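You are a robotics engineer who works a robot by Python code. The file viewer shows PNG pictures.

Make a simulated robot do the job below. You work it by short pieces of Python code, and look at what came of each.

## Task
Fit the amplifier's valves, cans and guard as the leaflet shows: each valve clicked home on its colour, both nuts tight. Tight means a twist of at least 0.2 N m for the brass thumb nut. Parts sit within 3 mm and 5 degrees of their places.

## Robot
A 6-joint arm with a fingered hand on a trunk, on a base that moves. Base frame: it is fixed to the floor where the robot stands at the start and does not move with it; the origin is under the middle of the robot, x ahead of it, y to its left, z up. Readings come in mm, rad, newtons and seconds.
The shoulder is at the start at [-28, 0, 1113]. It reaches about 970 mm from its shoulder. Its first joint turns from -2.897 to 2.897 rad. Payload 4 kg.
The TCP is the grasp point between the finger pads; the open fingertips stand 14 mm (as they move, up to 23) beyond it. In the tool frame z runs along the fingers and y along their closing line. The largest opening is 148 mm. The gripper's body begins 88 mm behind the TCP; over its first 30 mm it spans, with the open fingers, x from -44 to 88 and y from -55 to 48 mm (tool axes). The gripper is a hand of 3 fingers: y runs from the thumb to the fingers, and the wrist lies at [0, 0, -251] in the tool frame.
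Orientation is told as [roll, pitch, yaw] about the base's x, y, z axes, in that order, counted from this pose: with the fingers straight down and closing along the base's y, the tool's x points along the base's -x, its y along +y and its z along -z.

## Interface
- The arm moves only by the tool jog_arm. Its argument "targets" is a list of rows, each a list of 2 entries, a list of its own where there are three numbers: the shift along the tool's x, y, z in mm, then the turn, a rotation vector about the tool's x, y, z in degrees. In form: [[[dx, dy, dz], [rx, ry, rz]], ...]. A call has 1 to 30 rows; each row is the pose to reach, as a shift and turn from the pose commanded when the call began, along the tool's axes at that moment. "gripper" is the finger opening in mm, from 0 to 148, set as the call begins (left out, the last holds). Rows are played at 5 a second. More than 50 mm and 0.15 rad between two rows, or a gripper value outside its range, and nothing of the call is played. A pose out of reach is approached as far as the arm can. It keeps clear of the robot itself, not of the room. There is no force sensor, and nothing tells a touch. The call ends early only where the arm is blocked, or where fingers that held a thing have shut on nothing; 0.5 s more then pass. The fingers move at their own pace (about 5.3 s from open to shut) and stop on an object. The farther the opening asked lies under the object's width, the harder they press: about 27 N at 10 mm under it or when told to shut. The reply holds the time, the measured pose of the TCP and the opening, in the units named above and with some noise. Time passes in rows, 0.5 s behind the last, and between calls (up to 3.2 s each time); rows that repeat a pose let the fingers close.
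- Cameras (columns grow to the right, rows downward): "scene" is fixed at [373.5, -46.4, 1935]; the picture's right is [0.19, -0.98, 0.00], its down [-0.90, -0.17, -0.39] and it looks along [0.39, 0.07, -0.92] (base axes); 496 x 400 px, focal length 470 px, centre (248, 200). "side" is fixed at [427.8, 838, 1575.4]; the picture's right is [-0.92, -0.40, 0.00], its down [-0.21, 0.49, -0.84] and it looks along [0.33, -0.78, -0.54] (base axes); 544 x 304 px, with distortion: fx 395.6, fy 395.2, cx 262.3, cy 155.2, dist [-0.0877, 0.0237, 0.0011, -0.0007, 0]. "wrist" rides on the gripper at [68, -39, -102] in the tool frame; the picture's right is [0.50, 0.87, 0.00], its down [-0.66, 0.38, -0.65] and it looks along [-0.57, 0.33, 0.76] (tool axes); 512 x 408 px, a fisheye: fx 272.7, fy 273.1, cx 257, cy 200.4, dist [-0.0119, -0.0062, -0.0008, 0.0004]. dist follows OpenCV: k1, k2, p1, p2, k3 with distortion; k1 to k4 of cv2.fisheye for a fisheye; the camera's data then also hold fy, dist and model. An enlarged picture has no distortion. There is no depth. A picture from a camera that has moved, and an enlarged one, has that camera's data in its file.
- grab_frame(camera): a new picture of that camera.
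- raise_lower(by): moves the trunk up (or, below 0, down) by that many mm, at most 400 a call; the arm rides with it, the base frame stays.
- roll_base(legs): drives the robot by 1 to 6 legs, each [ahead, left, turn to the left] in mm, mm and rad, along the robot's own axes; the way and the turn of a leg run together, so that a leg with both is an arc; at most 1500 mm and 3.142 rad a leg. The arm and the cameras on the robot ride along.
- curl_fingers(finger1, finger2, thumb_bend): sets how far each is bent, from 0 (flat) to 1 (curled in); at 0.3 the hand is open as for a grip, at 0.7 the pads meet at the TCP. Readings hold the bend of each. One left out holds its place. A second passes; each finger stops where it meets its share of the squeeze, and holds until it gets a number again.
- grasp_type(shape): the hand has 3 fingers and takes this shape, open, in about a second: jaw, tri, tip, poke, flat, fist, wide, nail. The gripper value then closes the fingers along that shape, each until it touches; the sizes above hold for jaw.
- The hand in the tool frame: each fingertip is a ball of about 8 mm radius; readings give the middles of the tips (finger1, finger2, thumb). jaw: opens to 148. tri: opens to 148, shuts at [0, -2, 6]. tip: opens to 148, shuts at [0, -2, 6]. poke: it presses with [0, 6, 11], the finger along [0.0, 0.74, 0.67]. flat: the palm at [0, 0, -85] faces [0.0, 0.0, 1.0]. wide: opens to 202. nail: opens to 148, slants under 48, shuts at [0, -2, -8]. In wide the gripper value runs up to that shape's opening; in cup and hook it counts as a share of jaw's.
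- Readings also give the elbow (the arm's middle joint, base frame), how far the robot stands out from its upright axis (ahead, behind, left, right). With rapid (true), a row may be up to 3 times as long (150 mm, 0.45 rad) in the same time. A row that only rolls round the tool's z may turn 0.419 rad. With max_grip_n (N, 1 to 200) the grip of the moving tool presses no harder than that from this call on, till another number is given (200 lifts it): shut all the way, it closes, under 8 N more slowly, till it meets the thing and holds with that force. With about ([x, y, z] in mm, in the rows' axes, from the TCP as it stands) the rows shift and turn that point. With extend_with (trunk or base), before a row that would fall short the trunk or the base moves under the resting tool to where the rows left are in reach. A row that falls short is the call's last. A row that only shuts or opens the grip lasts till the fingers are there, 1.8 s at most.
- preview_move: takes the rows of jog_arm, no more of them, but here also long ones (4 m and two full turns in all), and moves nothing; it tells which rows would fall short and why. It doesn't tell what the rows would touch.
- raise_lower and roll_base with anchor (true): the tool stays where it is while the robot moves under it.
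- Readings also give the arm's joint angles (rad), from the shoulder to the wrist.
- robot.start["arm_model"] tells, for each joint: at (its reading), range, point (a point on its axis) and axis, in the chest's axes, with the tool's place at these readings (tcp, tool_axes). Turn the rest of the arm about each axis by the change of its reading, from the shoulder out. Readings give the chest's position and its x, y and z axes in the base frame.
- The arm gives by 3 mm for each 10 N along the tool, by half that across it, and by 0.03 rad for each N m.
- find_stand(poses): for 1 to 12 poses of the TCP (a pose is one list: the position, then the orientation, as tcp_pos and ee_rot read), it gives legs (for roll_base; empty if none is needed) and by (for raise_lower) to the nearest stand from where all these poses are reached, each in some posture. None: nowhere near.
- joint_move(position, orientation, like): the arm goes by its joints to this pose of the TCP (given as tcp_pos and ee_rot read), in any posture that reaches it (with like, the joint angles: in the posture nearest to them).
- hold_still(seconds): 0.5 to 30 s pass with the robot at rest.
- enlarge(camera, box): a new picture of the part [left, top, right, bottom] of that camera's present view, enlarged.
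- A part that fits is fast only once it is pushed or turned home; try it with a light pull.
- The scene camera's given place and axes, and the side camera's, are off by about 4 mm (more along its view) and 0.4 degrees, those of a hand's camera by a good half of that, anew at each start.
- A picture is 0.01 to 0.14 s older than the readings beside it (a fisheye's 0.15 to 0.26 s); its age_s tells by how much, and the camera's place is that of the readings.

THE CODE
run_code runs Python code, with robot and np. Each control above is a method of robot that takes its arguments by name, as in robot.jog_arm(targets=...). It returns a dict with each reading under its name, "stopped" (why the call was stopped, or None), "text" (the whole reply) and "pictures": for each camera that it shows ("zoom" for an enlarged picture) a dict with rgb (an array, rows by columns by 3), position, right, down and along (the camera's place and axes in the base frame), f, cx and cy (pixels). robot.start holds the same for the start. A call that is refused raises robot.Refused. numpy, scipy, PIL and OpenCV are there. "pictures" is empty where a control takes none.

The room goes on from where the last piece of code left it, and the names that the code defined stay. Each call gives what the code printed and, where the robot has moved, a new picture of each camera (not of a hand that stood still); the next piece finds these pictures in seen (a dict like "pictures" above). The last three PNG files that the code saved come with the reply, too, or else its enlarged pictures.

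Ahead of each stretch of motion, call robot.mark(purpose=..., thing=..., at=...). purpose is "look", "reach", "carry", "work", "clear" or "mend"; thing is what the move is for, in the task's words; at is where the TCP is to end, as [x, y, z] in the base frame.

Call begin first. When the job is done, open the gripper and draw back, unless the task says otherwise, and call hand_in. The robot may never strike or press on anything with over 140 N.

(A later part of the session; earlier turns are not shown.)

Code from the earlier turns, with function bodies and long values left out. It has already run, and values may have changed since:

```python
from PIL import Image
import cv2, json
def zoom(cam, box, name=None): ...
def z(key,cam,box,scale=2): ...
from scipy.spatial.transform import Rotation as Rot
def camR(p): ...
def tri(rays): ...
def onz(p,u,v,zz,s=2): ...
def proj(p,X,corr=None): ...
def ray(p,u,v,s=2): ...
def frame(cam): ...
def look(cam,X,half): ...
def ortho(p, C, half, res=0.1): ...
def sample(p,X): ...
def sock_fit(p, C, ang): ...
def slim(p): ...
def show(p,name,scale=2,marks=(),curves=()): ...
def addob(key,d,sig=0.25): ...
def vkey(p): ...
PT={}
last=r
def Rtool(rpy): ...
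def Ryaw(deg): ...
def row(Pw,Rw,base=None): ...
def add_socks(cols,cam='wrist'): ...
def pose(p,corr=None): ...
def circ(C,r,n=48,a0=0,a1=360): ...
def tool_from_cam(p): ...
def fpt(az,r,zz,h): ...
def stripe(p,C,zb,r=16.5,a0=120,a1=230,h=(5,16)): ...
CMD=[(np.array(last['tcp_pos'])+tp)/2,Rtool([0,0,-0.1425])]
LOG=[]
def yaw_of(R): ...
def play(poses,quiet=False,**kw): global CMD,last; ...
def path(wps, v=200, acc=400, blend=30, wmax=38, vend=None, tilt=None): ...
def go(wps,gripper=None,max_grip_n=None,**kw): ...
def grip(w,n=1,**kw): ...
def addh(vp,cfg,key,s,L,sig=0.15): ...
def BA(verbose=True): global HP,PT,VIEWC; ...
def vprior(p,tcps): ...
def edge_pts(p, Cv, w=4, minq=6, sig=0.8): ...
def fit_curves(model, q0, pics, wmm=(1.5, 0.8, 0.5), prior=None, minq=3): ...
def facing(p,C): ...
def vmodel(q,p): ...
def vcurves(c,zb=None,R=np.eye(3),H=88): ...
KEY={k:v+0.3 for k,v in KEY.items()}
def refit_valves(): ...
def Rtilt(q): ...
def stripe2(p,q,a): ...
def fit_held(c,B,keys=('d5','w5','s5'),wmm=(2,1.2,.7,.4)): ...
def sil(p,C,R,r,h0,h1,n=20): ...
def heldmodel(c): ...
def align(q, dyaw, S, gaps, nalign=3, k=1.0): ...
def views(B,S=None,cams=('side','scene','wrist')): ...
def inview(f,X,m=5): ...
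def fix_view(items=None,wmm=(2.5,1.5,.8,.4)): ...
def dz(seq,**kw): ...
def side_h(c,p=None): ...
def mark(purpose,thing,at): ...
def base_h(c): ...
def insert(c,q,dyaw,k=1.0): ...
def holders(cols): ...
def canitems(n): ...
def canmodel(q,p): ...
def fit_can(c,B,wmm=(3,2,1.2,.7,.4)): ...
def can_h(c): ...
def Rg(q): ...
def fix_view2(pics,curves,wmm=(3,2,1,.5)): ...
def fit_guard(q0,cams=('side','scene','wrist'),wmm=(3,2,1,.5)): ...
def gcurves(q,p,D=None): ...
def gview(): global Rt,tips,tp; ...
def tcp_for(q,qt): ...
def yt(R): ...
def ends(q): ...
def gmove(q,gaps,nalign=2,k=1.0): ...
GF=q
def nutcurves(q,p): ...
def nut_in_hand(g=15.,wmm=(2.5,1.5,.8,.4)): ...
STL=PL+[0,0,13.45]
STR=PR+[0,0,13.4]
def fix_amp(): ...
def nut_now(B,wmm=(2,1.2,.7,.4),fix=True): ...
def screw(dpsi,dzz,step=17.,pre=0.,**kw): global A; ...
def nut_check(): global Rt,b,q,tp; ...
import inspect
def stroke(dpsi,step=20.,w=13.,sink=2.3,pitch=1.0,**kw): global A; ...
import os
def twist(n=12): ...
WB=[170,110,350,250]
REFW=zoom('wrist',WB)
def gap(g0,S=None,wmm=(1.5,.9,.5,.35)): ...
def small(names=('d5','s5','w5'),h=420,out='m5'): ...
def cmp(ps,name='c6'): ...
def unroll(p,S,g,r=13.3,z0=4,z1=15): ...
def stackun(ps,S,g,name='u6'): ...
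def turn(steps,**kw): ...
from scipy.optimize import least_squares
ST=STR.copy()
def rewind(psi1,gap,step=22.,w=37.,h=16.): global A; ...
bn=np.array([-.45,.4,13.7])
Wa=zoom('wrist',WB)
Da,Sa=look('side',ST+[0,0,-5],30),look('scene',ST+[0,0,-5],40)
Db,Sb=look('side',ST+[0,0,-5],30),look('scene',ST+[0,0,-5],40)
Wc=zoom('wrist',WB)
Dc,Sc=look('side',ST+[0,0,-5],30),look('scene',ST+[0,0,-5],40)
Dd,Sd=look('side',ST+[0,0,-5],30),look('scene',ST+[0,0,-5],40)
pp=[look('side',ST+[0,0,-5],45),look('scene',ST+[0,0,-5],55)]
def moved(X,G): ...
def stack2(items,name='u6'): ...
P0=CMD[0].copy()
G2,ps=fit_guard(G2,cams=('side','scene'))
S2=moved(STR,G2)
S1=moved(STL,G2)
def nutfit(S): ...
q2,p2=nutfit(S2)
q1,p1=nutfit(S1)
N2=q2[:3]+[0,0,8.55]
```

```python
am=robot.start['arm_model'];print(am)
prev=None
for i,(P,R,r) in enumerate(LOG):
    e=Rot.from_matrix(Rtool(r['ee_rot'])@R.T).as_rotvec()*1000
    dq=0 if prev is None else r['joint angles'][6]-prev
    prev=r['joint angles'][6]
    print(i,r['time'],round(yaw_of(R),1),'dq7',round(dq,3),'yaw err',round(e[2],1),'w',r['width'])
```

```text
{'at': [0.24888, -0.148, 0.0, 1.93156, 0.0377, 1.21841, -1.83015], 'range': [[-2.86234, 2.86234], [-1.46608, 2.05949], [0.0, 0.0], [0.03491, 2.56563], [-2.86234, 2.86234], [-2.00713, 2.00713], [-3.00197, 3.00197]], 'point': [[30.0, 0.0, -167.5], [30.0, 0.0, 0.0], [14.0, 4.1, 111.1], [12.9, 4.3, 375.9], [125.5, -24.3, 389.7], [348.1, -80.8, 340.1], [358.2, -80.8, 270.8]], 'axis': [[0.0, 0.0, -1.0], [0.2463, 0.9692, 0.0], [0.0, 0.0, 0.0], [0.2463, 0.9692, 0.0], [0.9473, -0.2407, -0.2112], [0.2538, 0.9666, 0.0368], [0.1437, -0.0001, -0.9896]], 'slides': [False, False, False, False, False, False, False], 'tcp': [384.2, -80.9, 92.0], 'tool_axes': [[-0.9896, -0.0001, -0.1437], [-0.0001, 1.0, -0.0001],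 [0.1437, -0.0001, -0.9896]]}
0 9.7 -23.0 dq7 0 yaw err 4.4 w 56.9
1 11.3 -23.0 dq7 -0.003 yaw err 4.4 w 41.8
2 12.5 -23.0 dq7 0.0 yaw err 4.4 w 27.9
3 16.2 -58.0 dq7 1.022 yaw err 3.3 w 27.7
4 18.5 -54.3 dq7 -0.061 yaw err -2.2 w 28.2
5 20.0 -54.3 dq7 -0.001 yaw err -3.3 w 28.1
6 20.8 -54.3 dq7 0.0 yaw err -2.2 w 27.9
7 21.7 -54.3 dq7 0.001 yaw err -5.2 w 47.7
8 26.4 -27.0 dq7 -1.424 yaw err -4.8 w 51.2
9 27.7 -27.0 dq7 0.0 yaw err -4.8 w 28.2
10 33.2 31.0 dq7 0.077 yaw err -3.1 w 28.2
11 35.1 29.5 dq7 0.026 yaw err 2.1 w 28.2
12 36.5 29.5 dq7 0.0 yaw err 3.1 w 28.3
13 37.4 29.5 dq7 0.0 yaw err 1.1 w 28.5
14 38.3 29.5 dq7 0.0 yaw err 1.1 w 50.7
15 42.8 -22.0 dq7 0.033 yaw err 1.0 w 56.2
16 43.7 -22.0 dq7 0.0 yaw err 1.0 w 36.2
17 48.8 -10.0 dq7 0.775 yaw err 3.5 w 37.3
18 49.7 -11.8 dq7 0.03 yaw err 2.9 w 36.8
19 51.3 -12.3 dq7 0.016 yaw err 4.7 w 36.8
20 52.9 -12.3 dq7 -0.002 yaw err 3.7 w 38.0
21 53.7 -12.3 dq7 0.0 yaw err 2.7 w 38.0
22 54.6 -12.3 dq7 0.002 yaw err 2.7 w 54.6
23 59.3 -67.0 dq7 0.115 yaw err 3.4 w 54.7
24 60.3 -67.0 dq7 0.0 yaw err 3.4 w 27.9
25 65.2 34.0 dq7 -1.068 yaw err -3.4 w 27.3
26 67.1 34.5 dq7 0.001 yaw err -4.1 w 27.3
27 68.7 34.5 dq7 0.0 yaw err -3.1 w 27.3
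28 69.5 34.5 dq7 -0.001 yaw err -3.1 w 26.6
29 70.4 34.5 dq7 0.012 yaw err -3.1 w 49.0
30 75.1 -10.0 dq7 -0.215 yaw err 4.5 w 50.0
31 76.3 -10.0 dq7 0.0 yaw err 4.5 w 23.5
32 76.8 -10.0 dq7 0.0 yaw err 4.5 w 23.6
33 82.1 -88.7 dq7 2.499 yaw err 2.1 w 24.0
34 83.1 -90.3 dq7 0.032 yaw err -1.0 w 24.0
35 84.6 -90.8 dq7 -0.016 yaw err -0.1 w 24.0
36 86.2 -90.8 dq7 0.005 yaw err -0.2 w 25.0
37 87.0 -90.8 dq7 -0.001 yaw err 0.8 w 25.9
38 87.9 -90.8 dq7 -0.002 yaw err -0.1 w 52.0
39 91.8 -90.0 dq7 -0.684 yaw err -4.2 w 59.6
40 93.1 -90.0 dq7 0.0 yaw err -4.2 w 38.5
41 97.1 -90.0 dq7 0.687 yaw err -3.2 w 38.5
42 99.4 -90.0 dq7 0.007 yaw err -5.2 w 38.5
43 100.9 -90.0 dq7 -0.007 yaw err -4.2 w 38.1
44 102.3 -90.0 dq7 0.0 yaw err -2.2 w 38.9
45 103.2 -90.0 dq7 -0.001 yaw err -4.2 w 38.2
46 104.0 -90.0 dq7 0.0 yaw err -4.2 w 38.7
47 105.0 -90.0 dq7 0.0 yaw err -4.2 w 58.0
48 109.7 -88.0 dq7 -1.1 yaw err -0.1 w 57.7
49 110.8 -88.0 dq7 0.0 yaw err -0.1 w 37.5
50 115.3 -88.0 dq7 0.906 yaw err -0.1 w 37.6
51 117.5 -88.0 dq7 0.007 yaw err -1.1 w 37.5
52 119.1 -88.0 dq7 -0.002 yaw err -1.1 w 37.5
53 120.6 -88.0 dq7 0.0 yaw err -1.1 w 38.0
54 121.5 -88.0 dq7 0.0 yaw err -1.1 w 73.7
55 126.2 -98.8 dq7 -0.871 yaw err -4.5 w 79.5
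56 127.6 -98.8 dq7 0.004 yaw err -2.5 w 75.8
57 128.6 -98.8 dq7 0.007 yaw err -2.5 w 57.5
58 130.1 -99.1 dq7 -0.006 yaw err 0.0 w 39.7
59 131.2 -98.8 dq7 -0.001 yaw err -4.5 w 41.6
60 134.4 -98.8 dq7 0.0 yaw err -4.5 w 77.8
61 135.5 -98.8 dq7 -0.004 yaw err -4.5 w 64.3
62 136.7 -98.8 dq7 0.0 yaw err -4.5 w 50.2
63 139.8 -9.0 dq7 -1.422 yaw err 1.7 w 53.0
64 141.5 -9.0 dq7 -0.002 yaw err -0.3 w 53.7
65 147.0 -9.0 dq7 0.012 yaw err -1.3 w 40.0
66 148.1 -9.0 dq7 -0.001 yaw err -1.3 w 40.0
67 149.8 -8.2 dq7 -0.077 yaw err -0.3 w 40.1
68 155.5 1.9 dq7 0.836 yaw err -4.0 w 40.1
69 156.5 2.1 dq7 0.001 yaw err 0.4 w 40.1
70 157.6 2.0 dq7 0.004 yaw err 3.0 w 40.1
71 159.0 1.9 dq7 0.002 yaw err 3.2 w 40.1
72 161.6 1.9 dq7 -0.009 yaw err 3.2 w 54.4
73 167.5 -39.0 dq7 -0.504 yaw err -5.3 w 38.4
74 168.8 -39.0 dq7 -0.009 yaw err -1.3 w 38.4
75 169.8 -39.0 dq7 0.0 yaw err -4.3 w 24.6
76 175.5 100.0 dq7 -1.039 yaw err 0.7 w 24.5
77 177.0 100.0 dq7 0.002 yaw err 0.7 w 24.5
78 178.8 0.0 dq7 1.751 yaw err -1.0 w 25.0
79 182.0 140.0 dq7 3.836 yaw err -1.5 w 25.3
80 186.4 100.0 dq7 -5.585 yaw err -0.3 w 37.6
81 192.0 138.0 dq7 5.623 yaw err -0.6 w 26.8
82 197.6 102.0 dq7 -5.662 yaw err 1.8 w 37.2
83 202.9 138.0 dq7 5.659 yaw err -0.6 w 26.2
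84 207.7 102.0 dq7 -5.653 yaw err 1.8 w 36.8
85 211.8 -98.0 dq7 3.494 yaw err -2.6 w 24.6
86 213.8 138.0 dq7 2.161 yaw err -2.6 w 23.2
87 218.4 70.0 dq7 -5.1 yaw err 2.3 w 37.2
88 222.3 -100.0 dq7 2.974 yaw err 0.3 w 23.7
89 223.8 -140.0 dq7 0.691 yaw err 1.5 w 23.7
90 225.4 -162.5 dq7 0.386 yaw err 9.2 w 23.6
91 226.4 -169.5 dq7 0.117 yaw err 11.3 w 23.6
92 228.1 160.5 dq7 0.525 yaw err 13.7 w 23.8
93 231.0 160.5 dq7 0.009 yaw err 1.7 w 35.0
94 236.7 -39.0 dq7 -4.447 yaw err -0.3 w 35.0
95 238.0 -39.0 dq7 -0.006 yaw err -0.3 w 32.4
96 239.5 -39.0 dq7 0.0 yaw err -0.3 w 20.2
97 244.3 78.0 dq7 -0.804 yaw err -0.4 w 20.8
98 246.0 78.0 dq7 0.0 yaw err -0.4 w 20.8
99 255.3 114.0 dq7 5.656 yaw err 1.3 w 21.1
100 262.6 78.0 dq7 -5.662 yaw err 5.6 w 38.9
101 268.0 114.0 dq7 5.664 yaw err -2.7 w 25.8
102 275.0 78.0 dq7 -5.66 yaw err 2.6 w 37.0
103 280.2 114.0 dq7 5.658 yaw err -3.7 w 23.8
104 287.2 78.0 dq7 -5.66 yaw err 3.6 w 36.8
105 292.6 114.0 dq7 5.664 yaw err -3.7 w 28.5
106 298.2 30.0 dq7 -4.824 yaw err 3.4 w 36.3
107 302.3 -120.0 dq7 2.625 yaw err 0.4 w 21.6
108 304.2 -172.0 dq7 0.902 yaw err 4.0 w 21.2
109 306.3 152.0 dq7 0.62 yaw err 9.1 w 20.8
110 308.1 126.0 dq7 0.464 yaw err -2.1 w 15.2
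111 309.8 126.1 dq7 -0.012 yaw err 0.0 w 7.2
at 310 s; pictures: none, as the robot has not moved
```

```python
for p,k in ((Sa,'d5'),(Sc,'s5'),(Dc,'w5')): show(p,k,curves=gcurves(GF,p))
small(h=460)
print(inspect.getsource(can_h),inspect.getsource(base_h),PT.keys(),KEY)
```

```text
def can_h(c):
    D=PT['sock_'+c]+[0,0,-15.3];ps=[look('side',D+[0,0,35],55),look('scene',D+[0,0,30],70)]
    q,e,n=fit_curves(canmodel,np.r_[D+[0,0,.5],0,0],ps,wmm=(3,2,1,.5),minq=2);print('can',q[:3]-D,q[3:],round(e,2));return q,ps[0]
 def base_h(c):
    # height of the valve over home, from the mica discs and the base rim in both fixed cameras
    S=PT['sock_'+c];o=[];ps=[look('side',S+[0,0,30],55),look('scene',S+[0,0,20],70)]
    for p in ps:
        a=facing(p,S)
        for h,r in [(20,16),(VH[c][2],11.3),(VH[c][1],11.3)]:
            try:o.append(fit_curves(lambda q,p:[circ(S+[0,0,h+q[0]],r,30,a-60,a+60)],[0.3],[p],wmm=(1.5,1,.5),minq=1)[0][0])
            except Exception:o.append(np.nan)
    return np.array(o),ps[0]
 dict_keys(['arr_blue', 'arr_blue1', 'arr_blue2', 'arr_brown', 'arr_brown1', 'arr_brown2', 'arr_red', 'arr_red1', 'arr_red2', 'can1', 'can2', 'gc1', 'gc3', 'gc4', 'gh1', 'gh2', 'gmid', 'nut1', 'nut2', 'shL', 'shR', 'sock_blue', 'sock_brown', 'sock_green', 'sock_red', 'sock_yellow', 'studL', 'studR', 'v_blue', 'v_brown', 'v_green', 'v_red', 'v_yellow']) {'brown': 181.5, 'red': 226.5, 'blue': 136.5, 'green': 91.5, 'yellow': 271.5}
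at 310 s; pictures: m5.png
```

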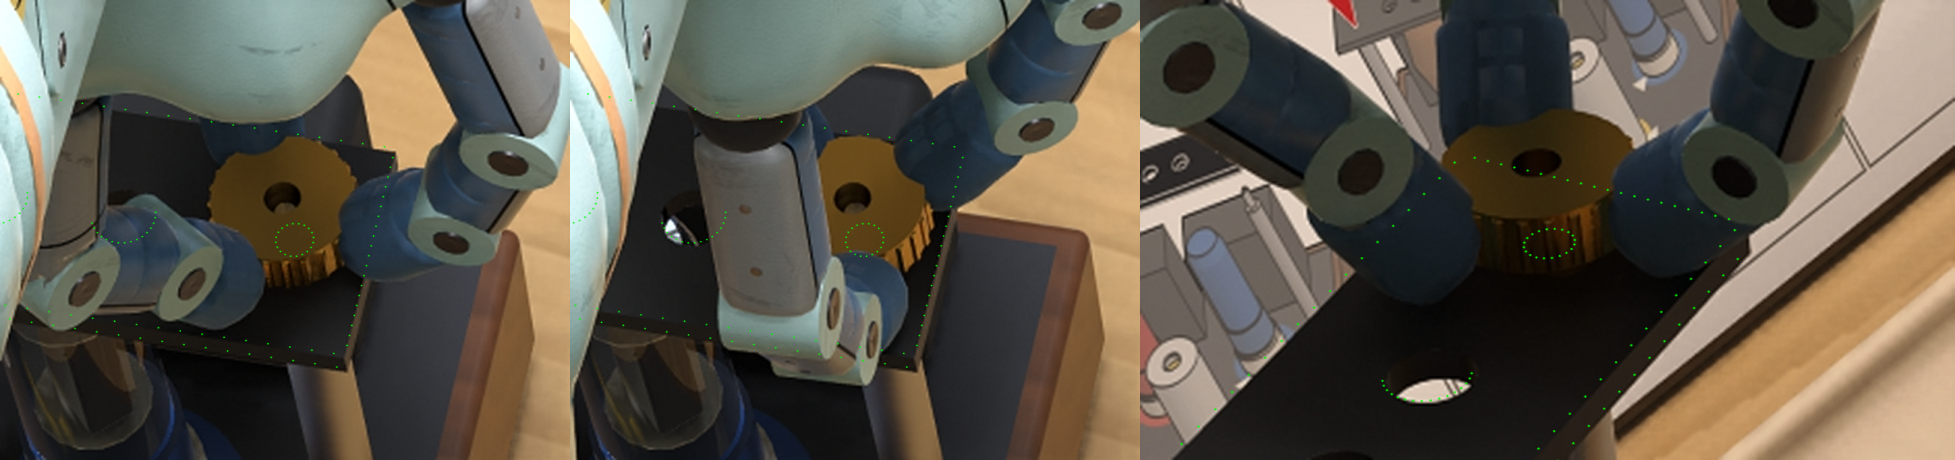

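```python
PT0={k:np.array(v).copy() for k,v in PT.items()};GF0=GF.copy()
Ra=Rot.from_euler('z',-.0195).as_matrix();C0=np.array([887.25,320.57,0]);C1=C0+[-1.81,-.755,0]
for k in PT:
    if k.startswith(('sock_','arr_')): PT[k]=C1+Ra@(PT0[k]-C0)
GF=G2.copy();STR2=np.r_[q2[:2],STR[2]];STL2=np.r_[q1[:2],STL[2]];ST=STR2
A=np.r_[ST[:2]+[-.25,-.6],ST[2]-8.55+15.8-13.7-.5];PSI=[-130.]
T=A-Ryaw(PSI[0])@bn
mark('mend','second thumb nut',T)
r=go([(T+[10,0,21],-185.),(T+[0,0,15],-130.)],gripper=37.,tilt=[0,0,0],wmax=40)
tp,Rt=fix_amp();b,ax=nut_in_hand(31.);print('by wrist',tp+Rt@b-ST)
```

```text
t 313.3 cmd [ 886.23  191.73 1049.62] -130.0 err [ 0.77  0.27 -0.32] mrad [1.16 2.94 1.93] w 36.6 tips r [26.19 26.4  26.7 ] z [5.8 6.3 6.3] q [-0.269, 0.469, 0.0, 1.356, -0.042, 1.178, 0.836] []
view corr [ 1.33  0.18 -0.27  1.03 -2.88 10.79] res 0.05 163 hand-cmd [0.79 0.04 0.32] [-0.82 -1.39 -7.97]
nut foot in tool [-0.71 -0.48 30.93] axis [0.66 3.59] 0.04 91
by wrist [-0.26 -0.21 -8.86]
at 313 s; pictures: scene, wrist, side, w5.png
```

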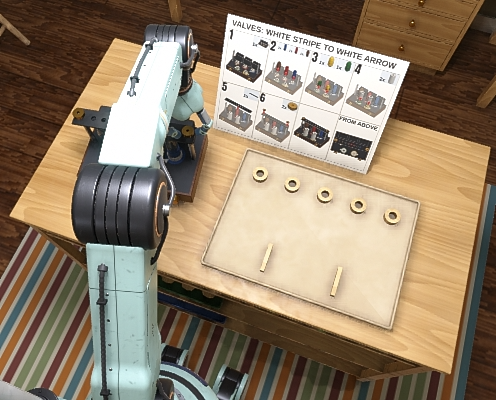

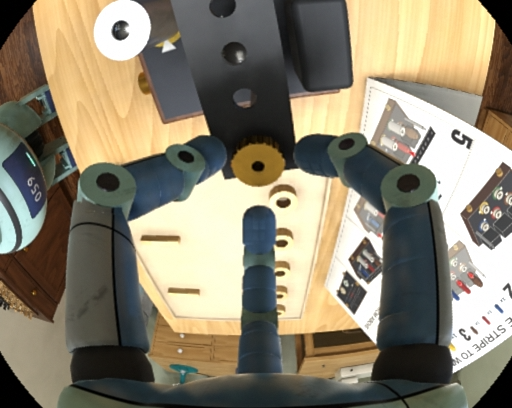

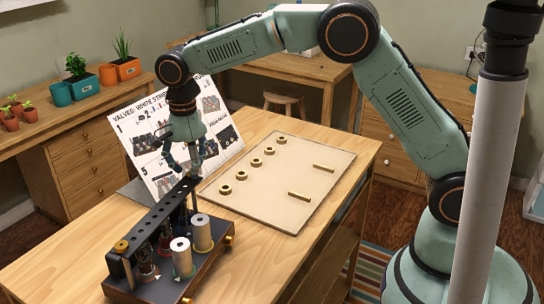

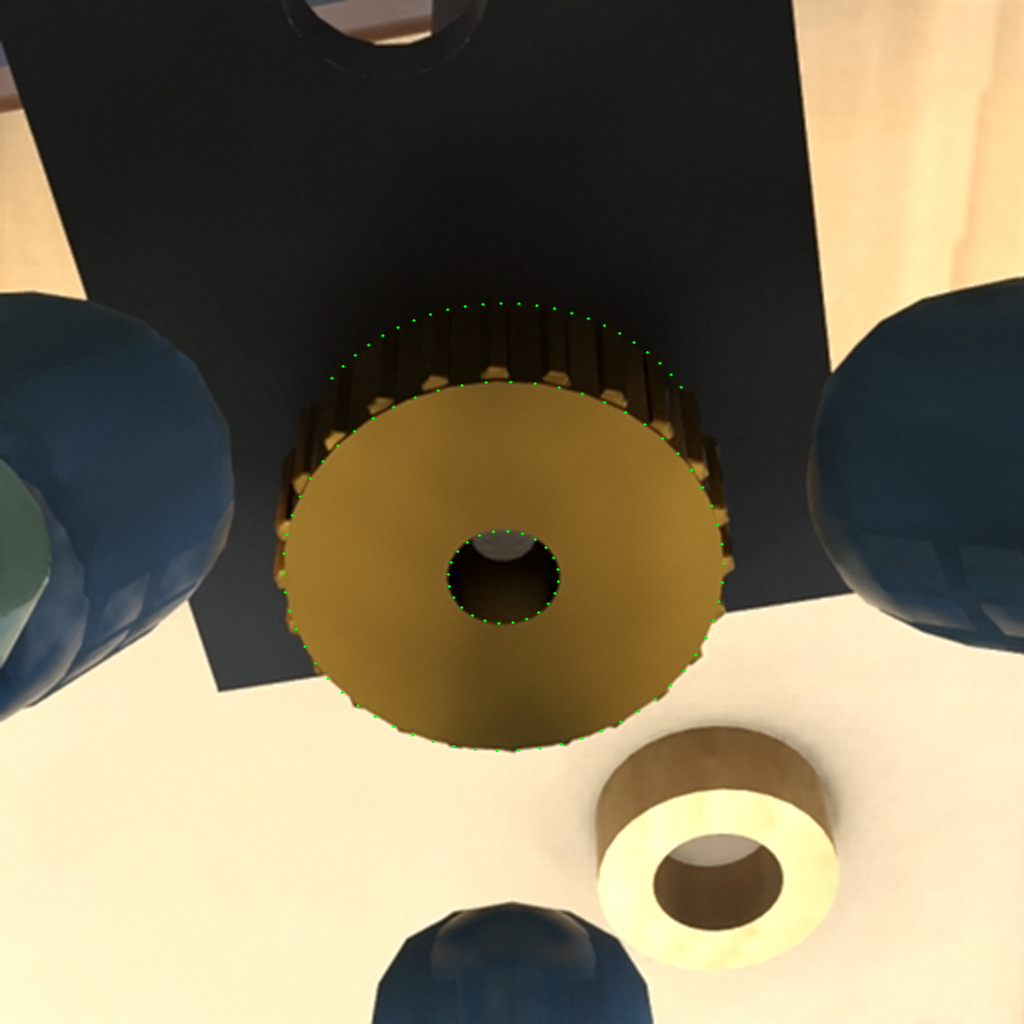

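```python
bn=np.array([.2,.4,13.7]);A[:2]=(CMD[0]+CMD[1]@b)[:2]
T=A-Ryaw(PSI[0])@bn;P0=CMD[0].copy()
r=play([(np.r_[P0[:2]+(T-P0)[:2]*a,T[2]+z],CMD[1]) for a,z in ((.6,12.5),(1,7.5),(1,3),(1,.7),(1,0))])
b,ax=nut_in_hand(16.)
sk=np.clip(b[2]-13.4,1.8,3.2)
r=dz(-sk*np.array([0,.12,.5,.88,1,1]),gripper=13.);A[2]-=sk
b,ax=nut_in_hand(14.)
We=zoom('wrist',WB);De,Se=look('side',ST+[0,0,-5],30),look('scene',ST+[0,0,-5],40)
cmp([REFW,Wa,We])
```

```text
t 314.6 cmd [ 884.97  191.6  1034.62] -130.0 err [-0.07  1.    0.38] mrad [1.16 2.94 0.93] w 36.6 tips r [26.19 26.4  26.7 ] z [5.8 6.3 6.3] q [-0.269, 0.478, 0.0, 1.388, -0.042, 1.138, 0.84] []
nut foot in tool [ 0.13  1.61 15.42] axis [ 0.26 -0.28] 0.04 93
t 316.5 cmd [ 884.97  191.6  1032.6 ] -130.0 err [ 1.43 -0.3  -0.1 ] mrad [2.69 1.66 0.93] w 28.1 tips r [18.12 17.22 16.3 ] z [3.3 2.5 2.8] q [-0.269, 0.478, 0.0, 1.391, -0.042, 1.134, 0.84] []
nut foot in tool [ 0.9   0.85 13.41] axis [-9.54  7.03] 0.05 75
at 317 s; pictures: scene, wrist, side, w5.png, c6.png
```

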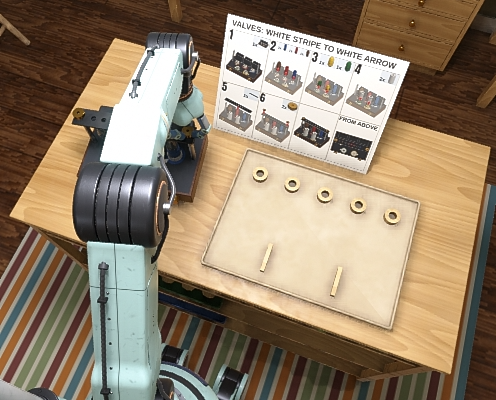

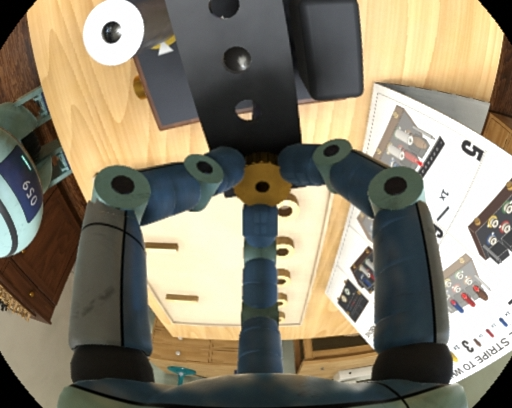

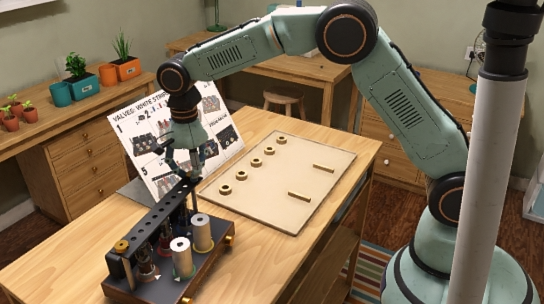

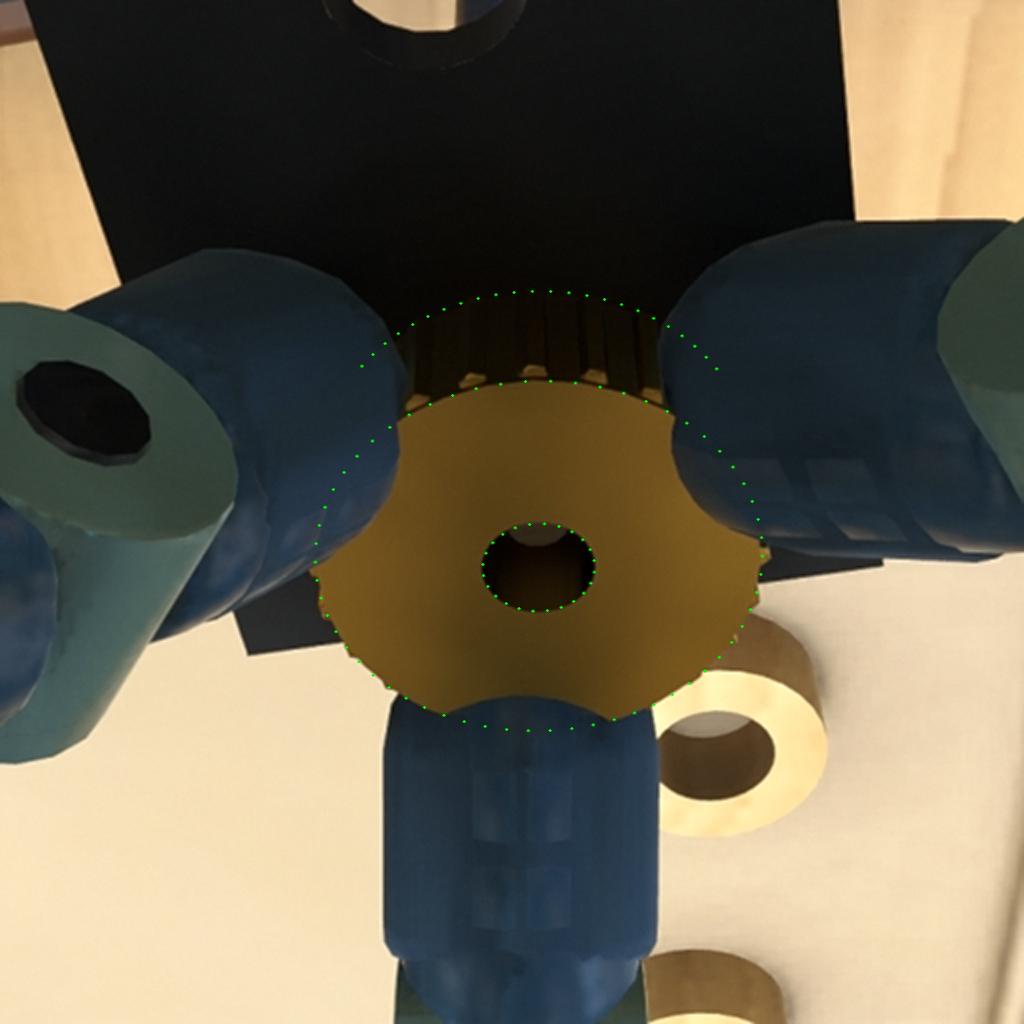

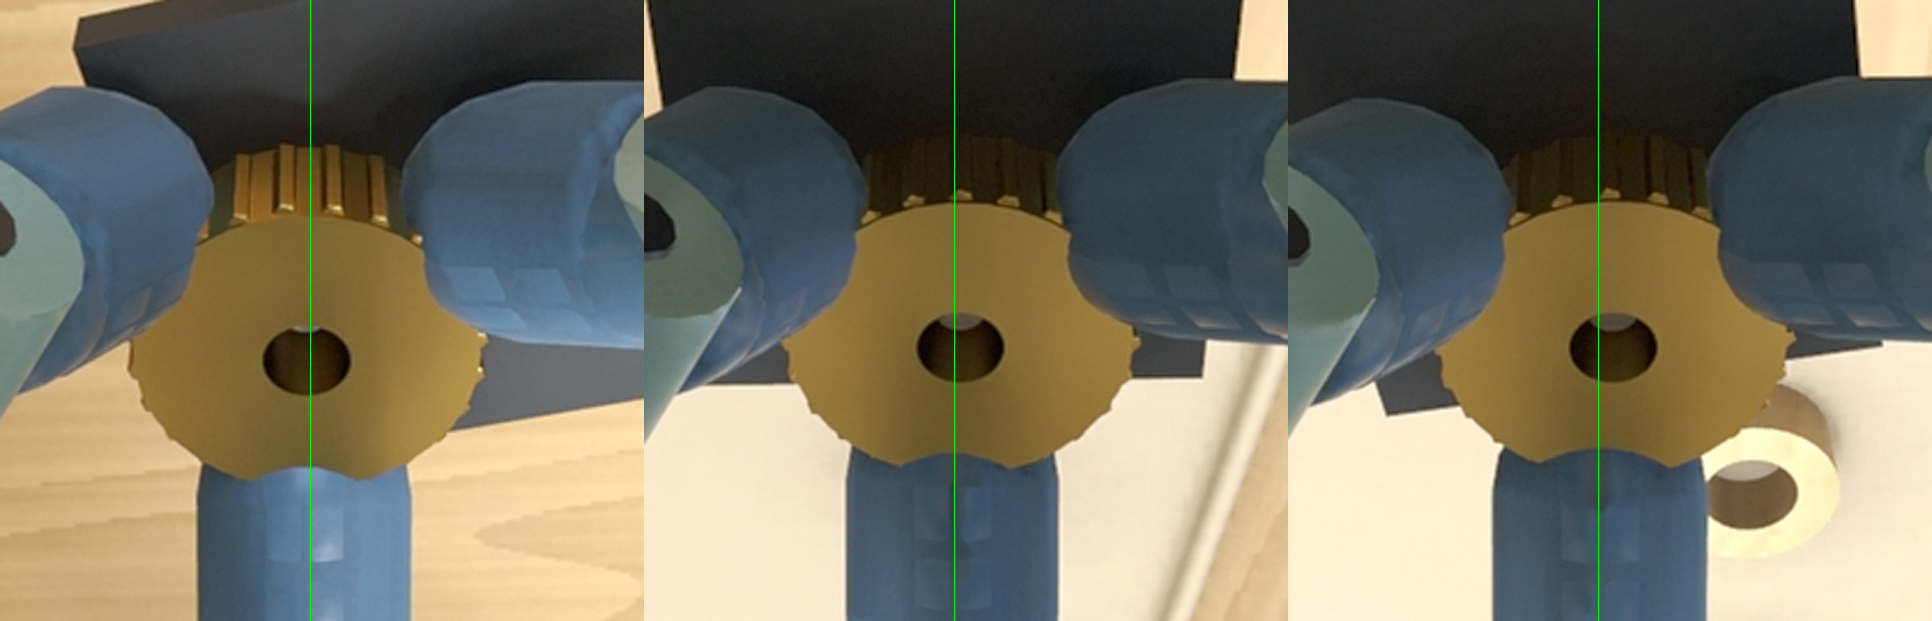

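```python
tpe,Rte=fix_amp()
r=turn(-np.array([2.5,4.5,3.5,1.8,.6,.1]))
Wf=zoom('wrist',WB);Df,Sf=look('side',ST+[0,0,-5],30),look('scene',ST+[0,0,-5],40)
tpf,Rtf=fix_amp();b,ax=nut_in_hand(13.5);os.remove('w5.png')
cmp([Wc,We,Wf]);stackun([De,Df,Se,Sf],ST,-8.55)
```

```text
view corr [-1.58 -0.24  0.12 -0.08  2.21  3.02] res 0.05 164 hand-cmd [0.17 0.53 0.68] [-0.76 -1.74 -1.02]
t 317.8 cmd [ 885.    191.69 1032.6 ] -143.0 err [-0.5  -0.39 -0.4 ] mrad [ 4.2  -0.57  7.83] w 27.5 tips r [19.07 16.72 16.3 ] z [4.2 2.7 2.8] q [-0.267, 0.476, 0.0, 1.396, -0.038, 1.129, 1.054] []
psi -143.0 tips sideways [-3.54 -3.36 -0.2 ] bend [0.65, 0.67, 0.63]
view corr [-0.97 -0.07 -0.19 -0.85  3.71 -2.84] res 0.07 188 hand-cmd [-0.68 -0.16  0.36] [ 2.53 -2.22 13.21]
nut foot in tool [ 1.86  0.75 13.41] axis [-4.8   6.32] 0.05 79
at 318 s; pictures: scene, wrist, side, c6.png, u6.png
```

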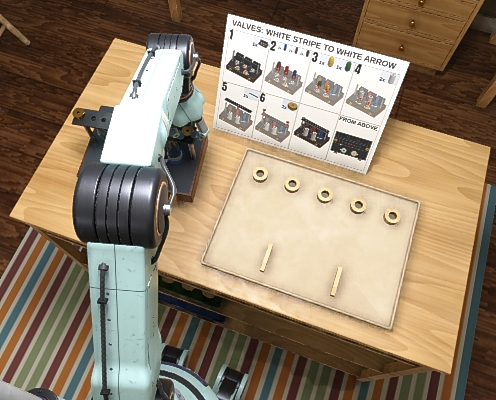

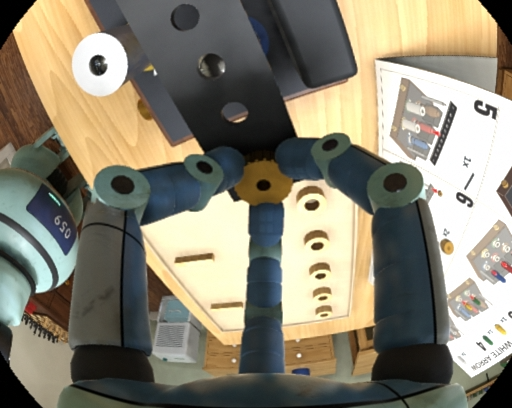

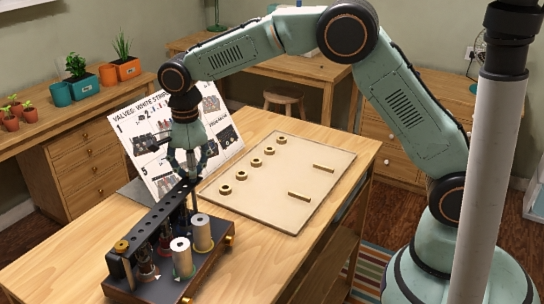

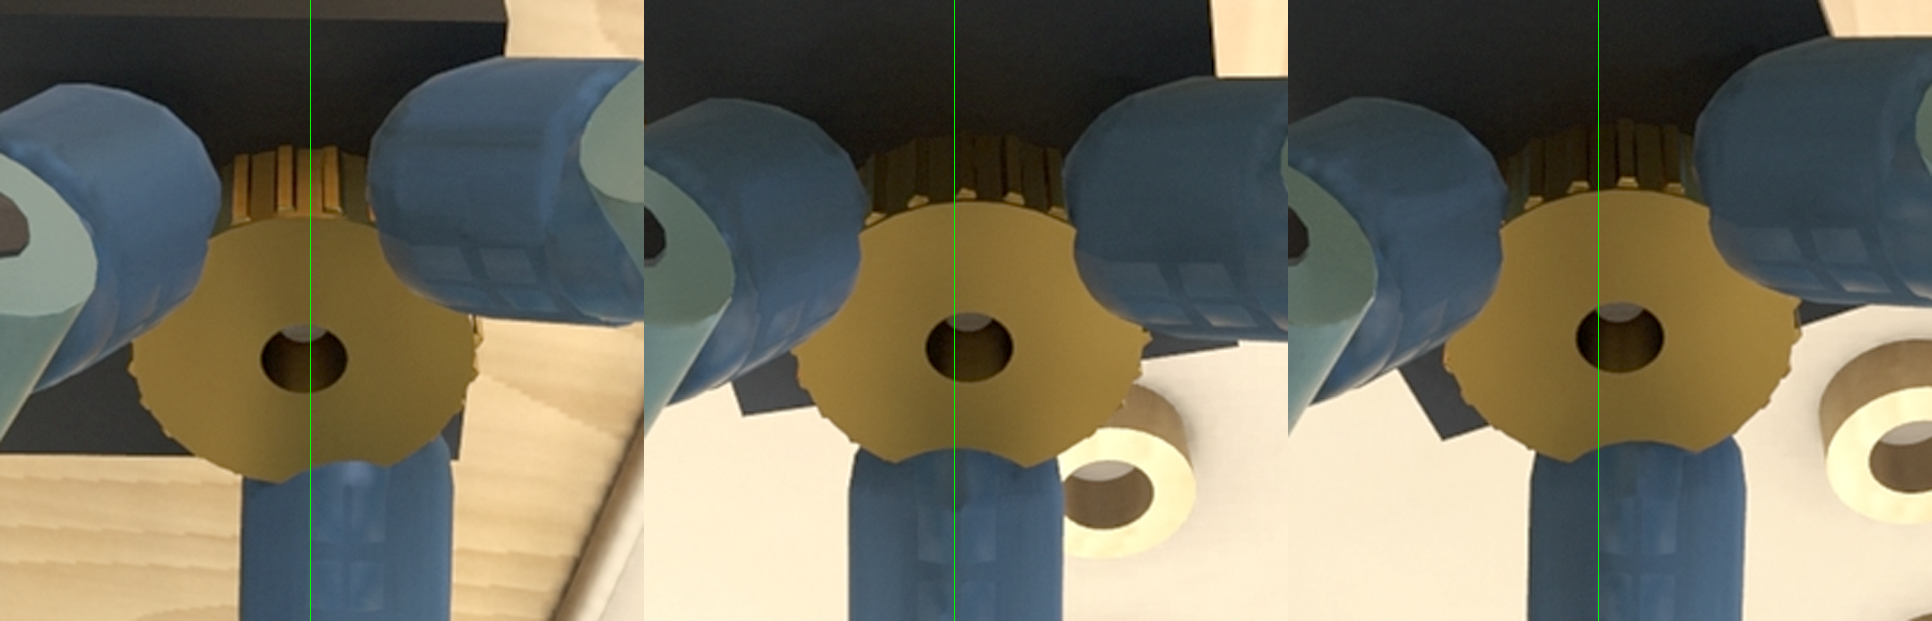

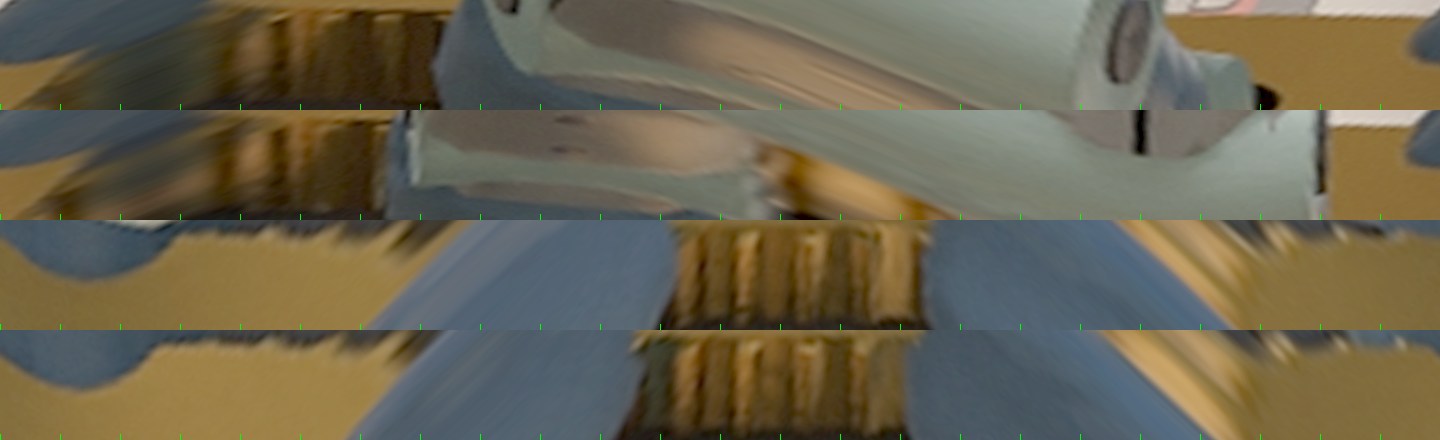

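```python
r=turn(-np.array([2.2,3.6,2.6,1.2,.35,.05]))
Wg=zoom('wrist',WB);Dg,Sg=look('side',ST+[0,0,-5],30),look('scene',ST+[0,0,-5],40)
tpg,Rtg=fix_amp();b,ax=nut_in_hand(13.5);os.remove('w5.png')
cmp([We,Wf,Wg]);stackun([De,Df,Dg,Se,Sf,Sg],ST,-8.55)
```

```text
t 319.5 cmd [ 885.04  191.76 1032.6 ] -153.0 err [0.56 1.64 1.1 ] mrad [-1.78 -0.91  7.35] w 25.9 tips r [17.17 17.12 14.7 ] z [4.  4.7 3. ] q [-0.271, 0.478, 0.0, 1.393, -0.044, 1.133, 1.237] []
psi -153.0 tips sideways [-3.16  2.18 -0.2 ] bend [0.66, 0.66, 0.64]
view corr [-0.43 -0.71  0.78 -0.44  1.52 -0.59] res 0.07 217 hand-cmd [0.24 1.79 0.35] [-1.83 -1.01  7.32]
nut foot in tool [ 0.38  1.78 13.37] axis [-6.2  10.96] 0.05 76
at 319 s; pictures: scene, wrist, side, c6.png, u6.png
```

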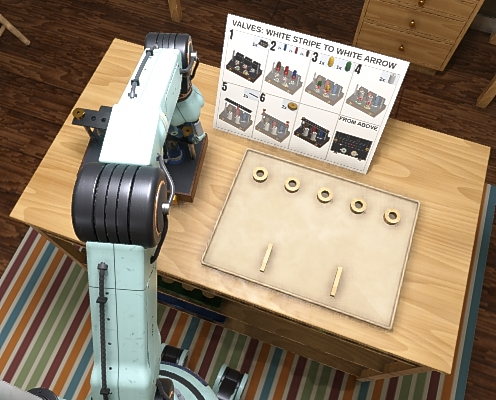

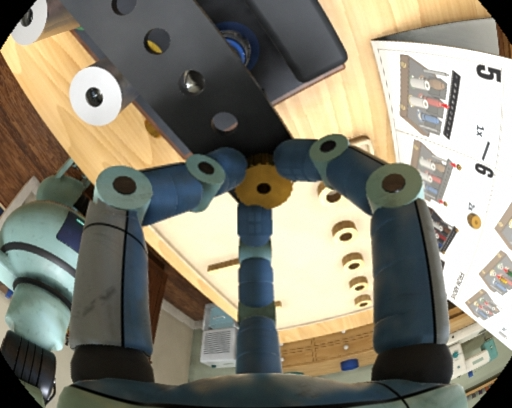

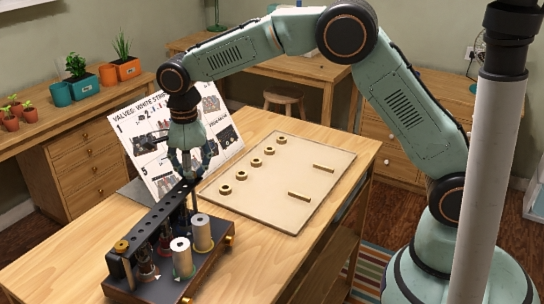

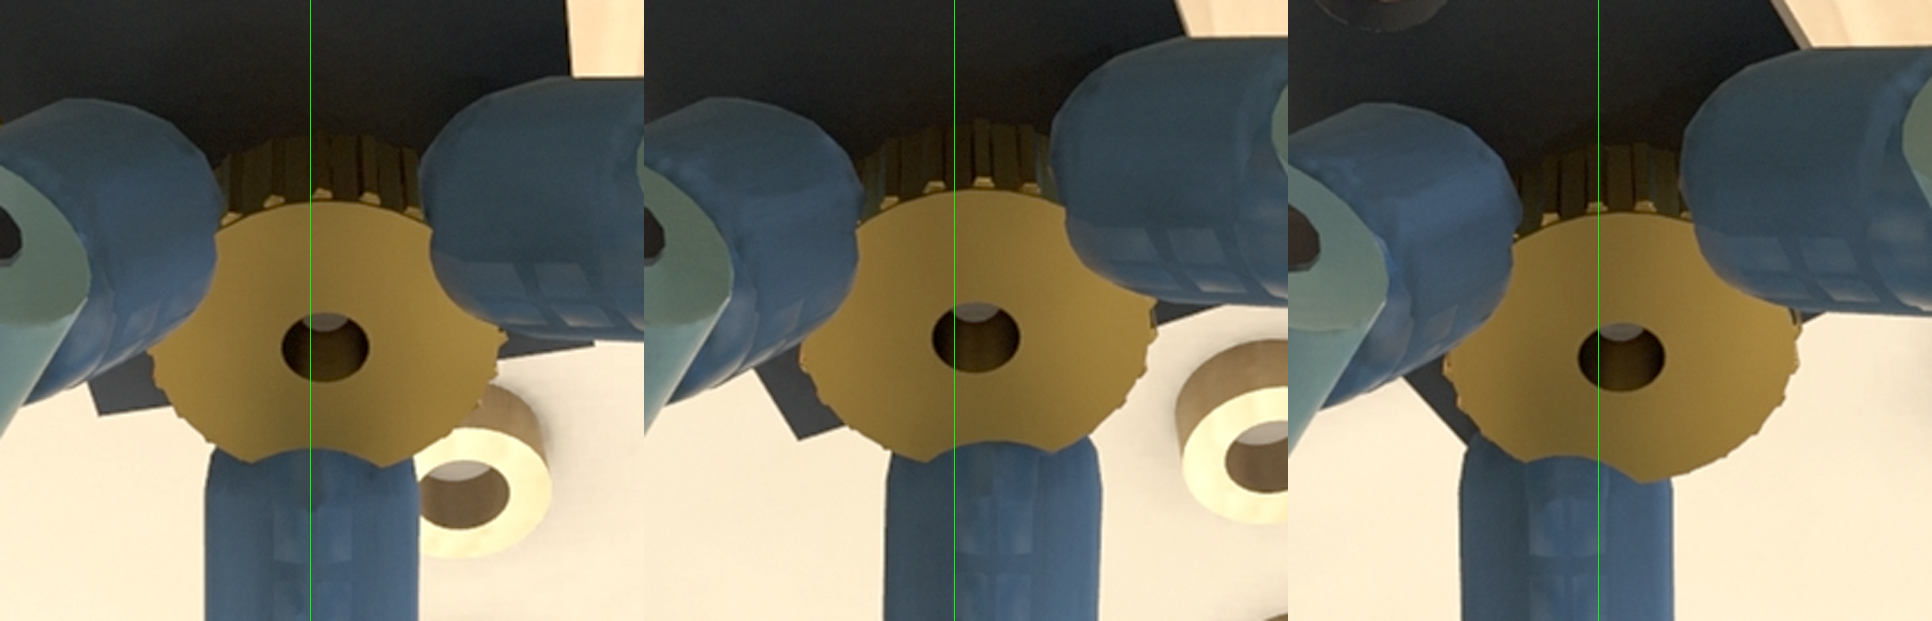

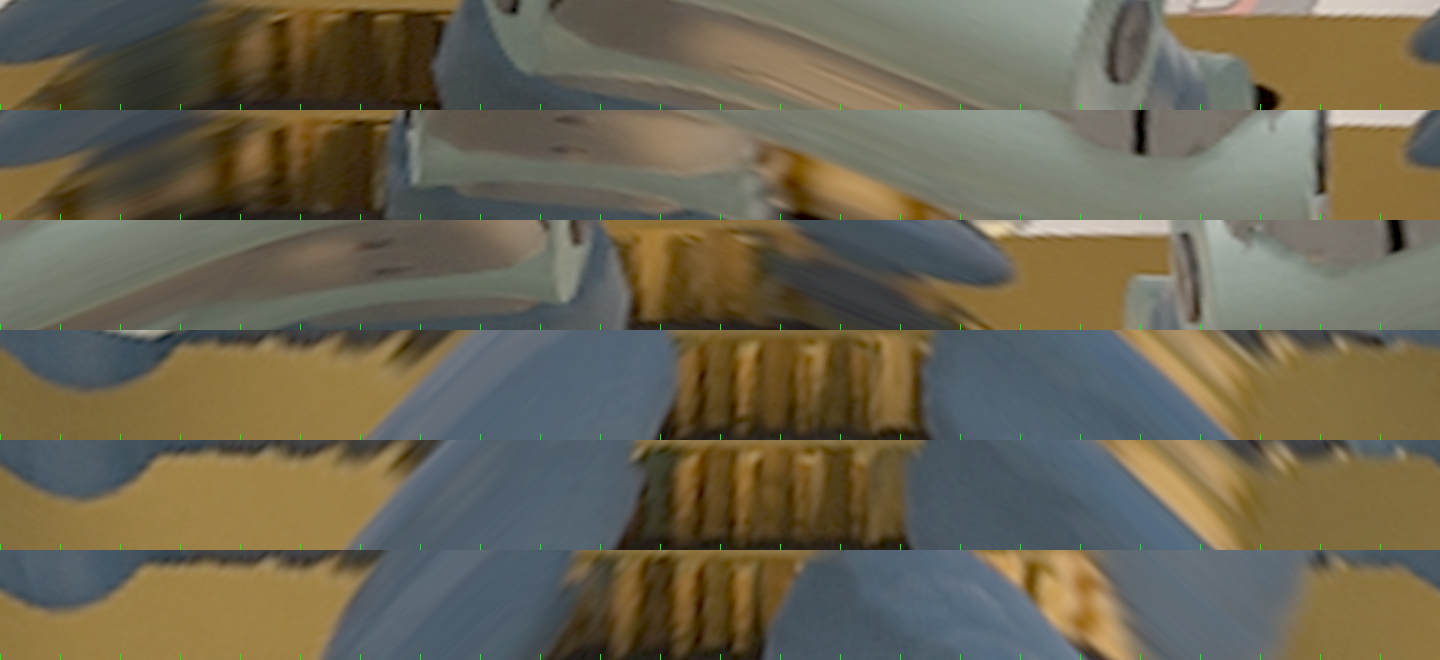

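```python
TILES=[([60,55,130,125],'z',990),([165,30,235,100],'z',1019.4),([395,50,465,120],'d',260),([440,130,510,200],'d',270),([290,195,360,265],'z',862),([10,200,80,270],'d',900),([170,295,235,360],'d',3000),([290,325,360,375],'d',2000),([275,15,345,85],'z',950)]
def snap(tiles=None): return [(zoom('wrist',bx),k,v) for bx,k,v in (tiles or TILES)]
def relpose(s0,s1):
    t0,R0=tool_from_cam(frame('wrist'));rows=[];rhs=[]
    for (p,k,v),(p1,_,_) in zip(s0,s1):
        g0,g1=[cv2.GaussianBlur(cv2.cvtColor(x['rgb'],cv2.COLOR_RGB2GRAY),(0,0),1.2) for x in (p,p1)]
        pts=cv2.goodFeaturesToTrack(g0,25,.08,25,blockSize=15)
        if pts is None: continue
        q,st,_=cv2.calcOpticalFlowPyrLK(g0,g1,pts,None,winSize=(41,41),maxLevel=3);bk,st2,_=cv2.calcOpticalFlowPyrLK(g1,g0,q,None,winSize=(41,41),maxLevel=3)
        ok=(st[:,0]==1)&(np.linalg.norm((bk-pts)[:,0],axis=1)<.3)
        o,R=pose(p1);f=p1['f']
        for a,c in zip(pts[ok,0],q[ok,0]):
            n=np.array([(a[0]-p1['cx'])/f,(a[1]-p1['cy'])/f,1]);d=R@n;s=(v-o[2])/d[2] if k=='z' else v/np.linalg.norm(d)
            X=o+d*s;J=f/s*np.array([[1,0,-n[0]],[0,1,-n[1]]])@R.T;x=X-t0
            Sx=np.array([[0,-x[2],x[1]],[x[2],0,-x[0]],[-x[1],x[0],0]])
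            rows.append(np.c_[-J,J@Sx/1000]);rhs.append(c-a)
    M=np.vstack(rows);y=np.hstack(rhs)
    s=least_squares(lambda x:M@x-y,np.zeros(6),loss='soft_l1',f_scale=.3);s=least_squares(lambda x:M@x-y,s.x,loss='cauchy',f_scale=.3)
    print('hand moved mm',s.x[:3],'mrad',s.x[3:],'res px',round(np.median(abs(s.fun)),2),len(y)//2);return s.x
s0=snap()
r=grip(34,n=2)
s1=snap();x=relpose(s0,s1);b,ax=nut_in_hand(14.)
Image.fromarray(np.vstack([np.hstack([cv2.resize(p['rgb'],(200,200),interpolation=cv2.INTER_AREA) for p,_,_ in s]) for s in (s0,s1)])).save('t6.png')
```

```text
t 320.8 cmd [ 885.04  191.76 1032.6 ] -153.0 err [ 0.46  0.64 -0.3 ] mrad [-3.14  1.76  0.36] w 32.5 tips r [23.07 20.61 18.5 ] z [4.1 5.  4.5] q [-0.269, 0.478, 0.0, 1.395, -0.044, 1.133, 1.243] []
Traceback (most recent call last):
  File "code124", line 22, in <module>
    s1=snap();x=relpose(s0,s1);b,ax=nut_in_hand(14.)
                ~~~~~~~^^^^^^^
  File "code124", line 11, in relpose
    o,R=pose(p1);f=p1['f']
        ~~~~^^^^
  File "code20", line 48, in pose
    c=(corr or CORR)[p['cam']]
                     ~^^^^^^^
KeyError: 'cam'
at 321 s; pictures: scene, wrist, side, 1593_zoom.png, 1594_zoom.png, 1595_zoom.png
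```

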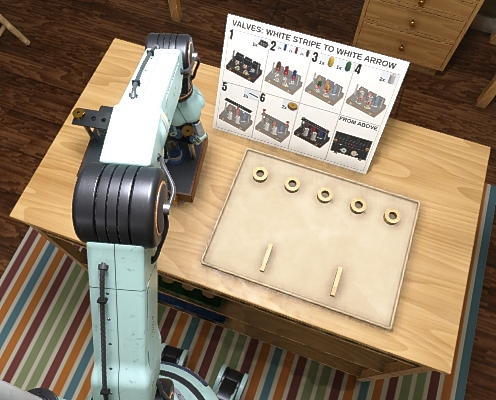

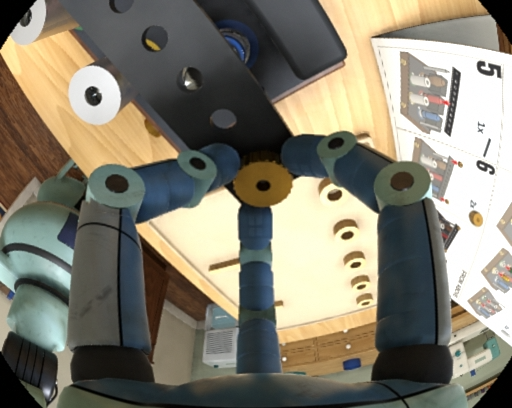

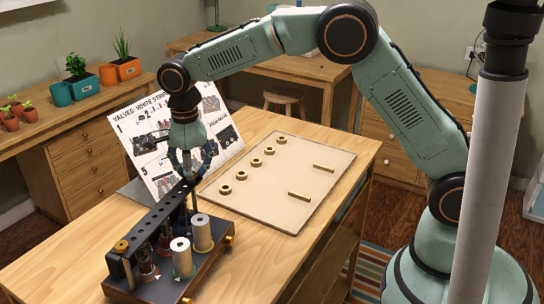

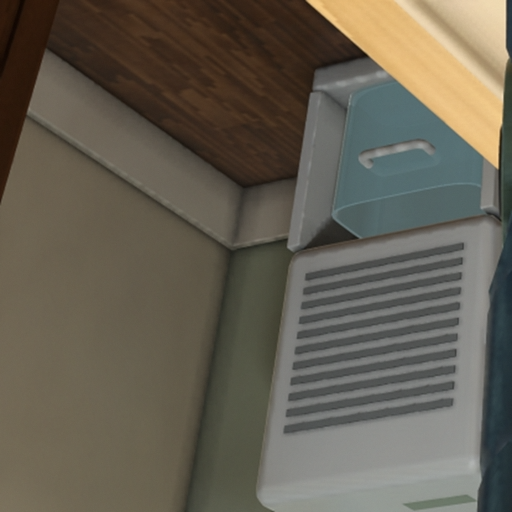

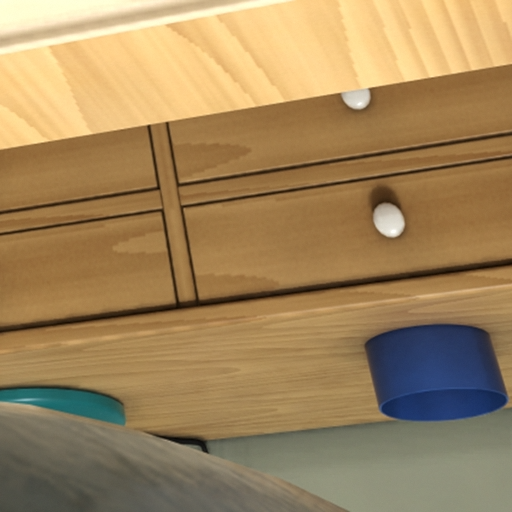

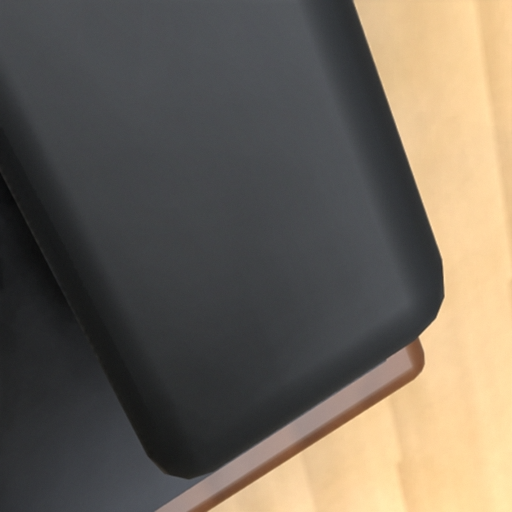

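```python
def snap(tiles=None):
    o=[(zoom('wrist',bx),k,v) for bx,k,v in (tiles or TILES)]
    for p,_,_ in o: p['cam']='wrist'
    return o
for s in (s0,s1):
    for p,_,_ in s: p['cam']='wrist'
x=relpose(s0,s1);b,ax=nut_in_hand(14.);print(last['fingertips'])
for p,k in zip([look('side',ST+[0,0,-5],30),look('scene',ST+[0,0,-5],40)],('d6','s6')):
    p['rgb']=(255*(p['rgb']/255.)**.6).astype(np.uint8);show(p,k)
```

```text
hand moved mm [-0.76 -1.42 -0.02] mrad [-0.36  0.08 -8.71] res px 0.28 119
nut foot in tool [ 1.44  0.94 13.6 ] axis [-2.58  6.96] 0.04 100
[[21.2, 9.1, 4.1], [-19.2, 7.5, 5.0], [0.0, -18.5, 4.5]]
at 321 s; pictures: w5.png, d6.png, s6.png
```

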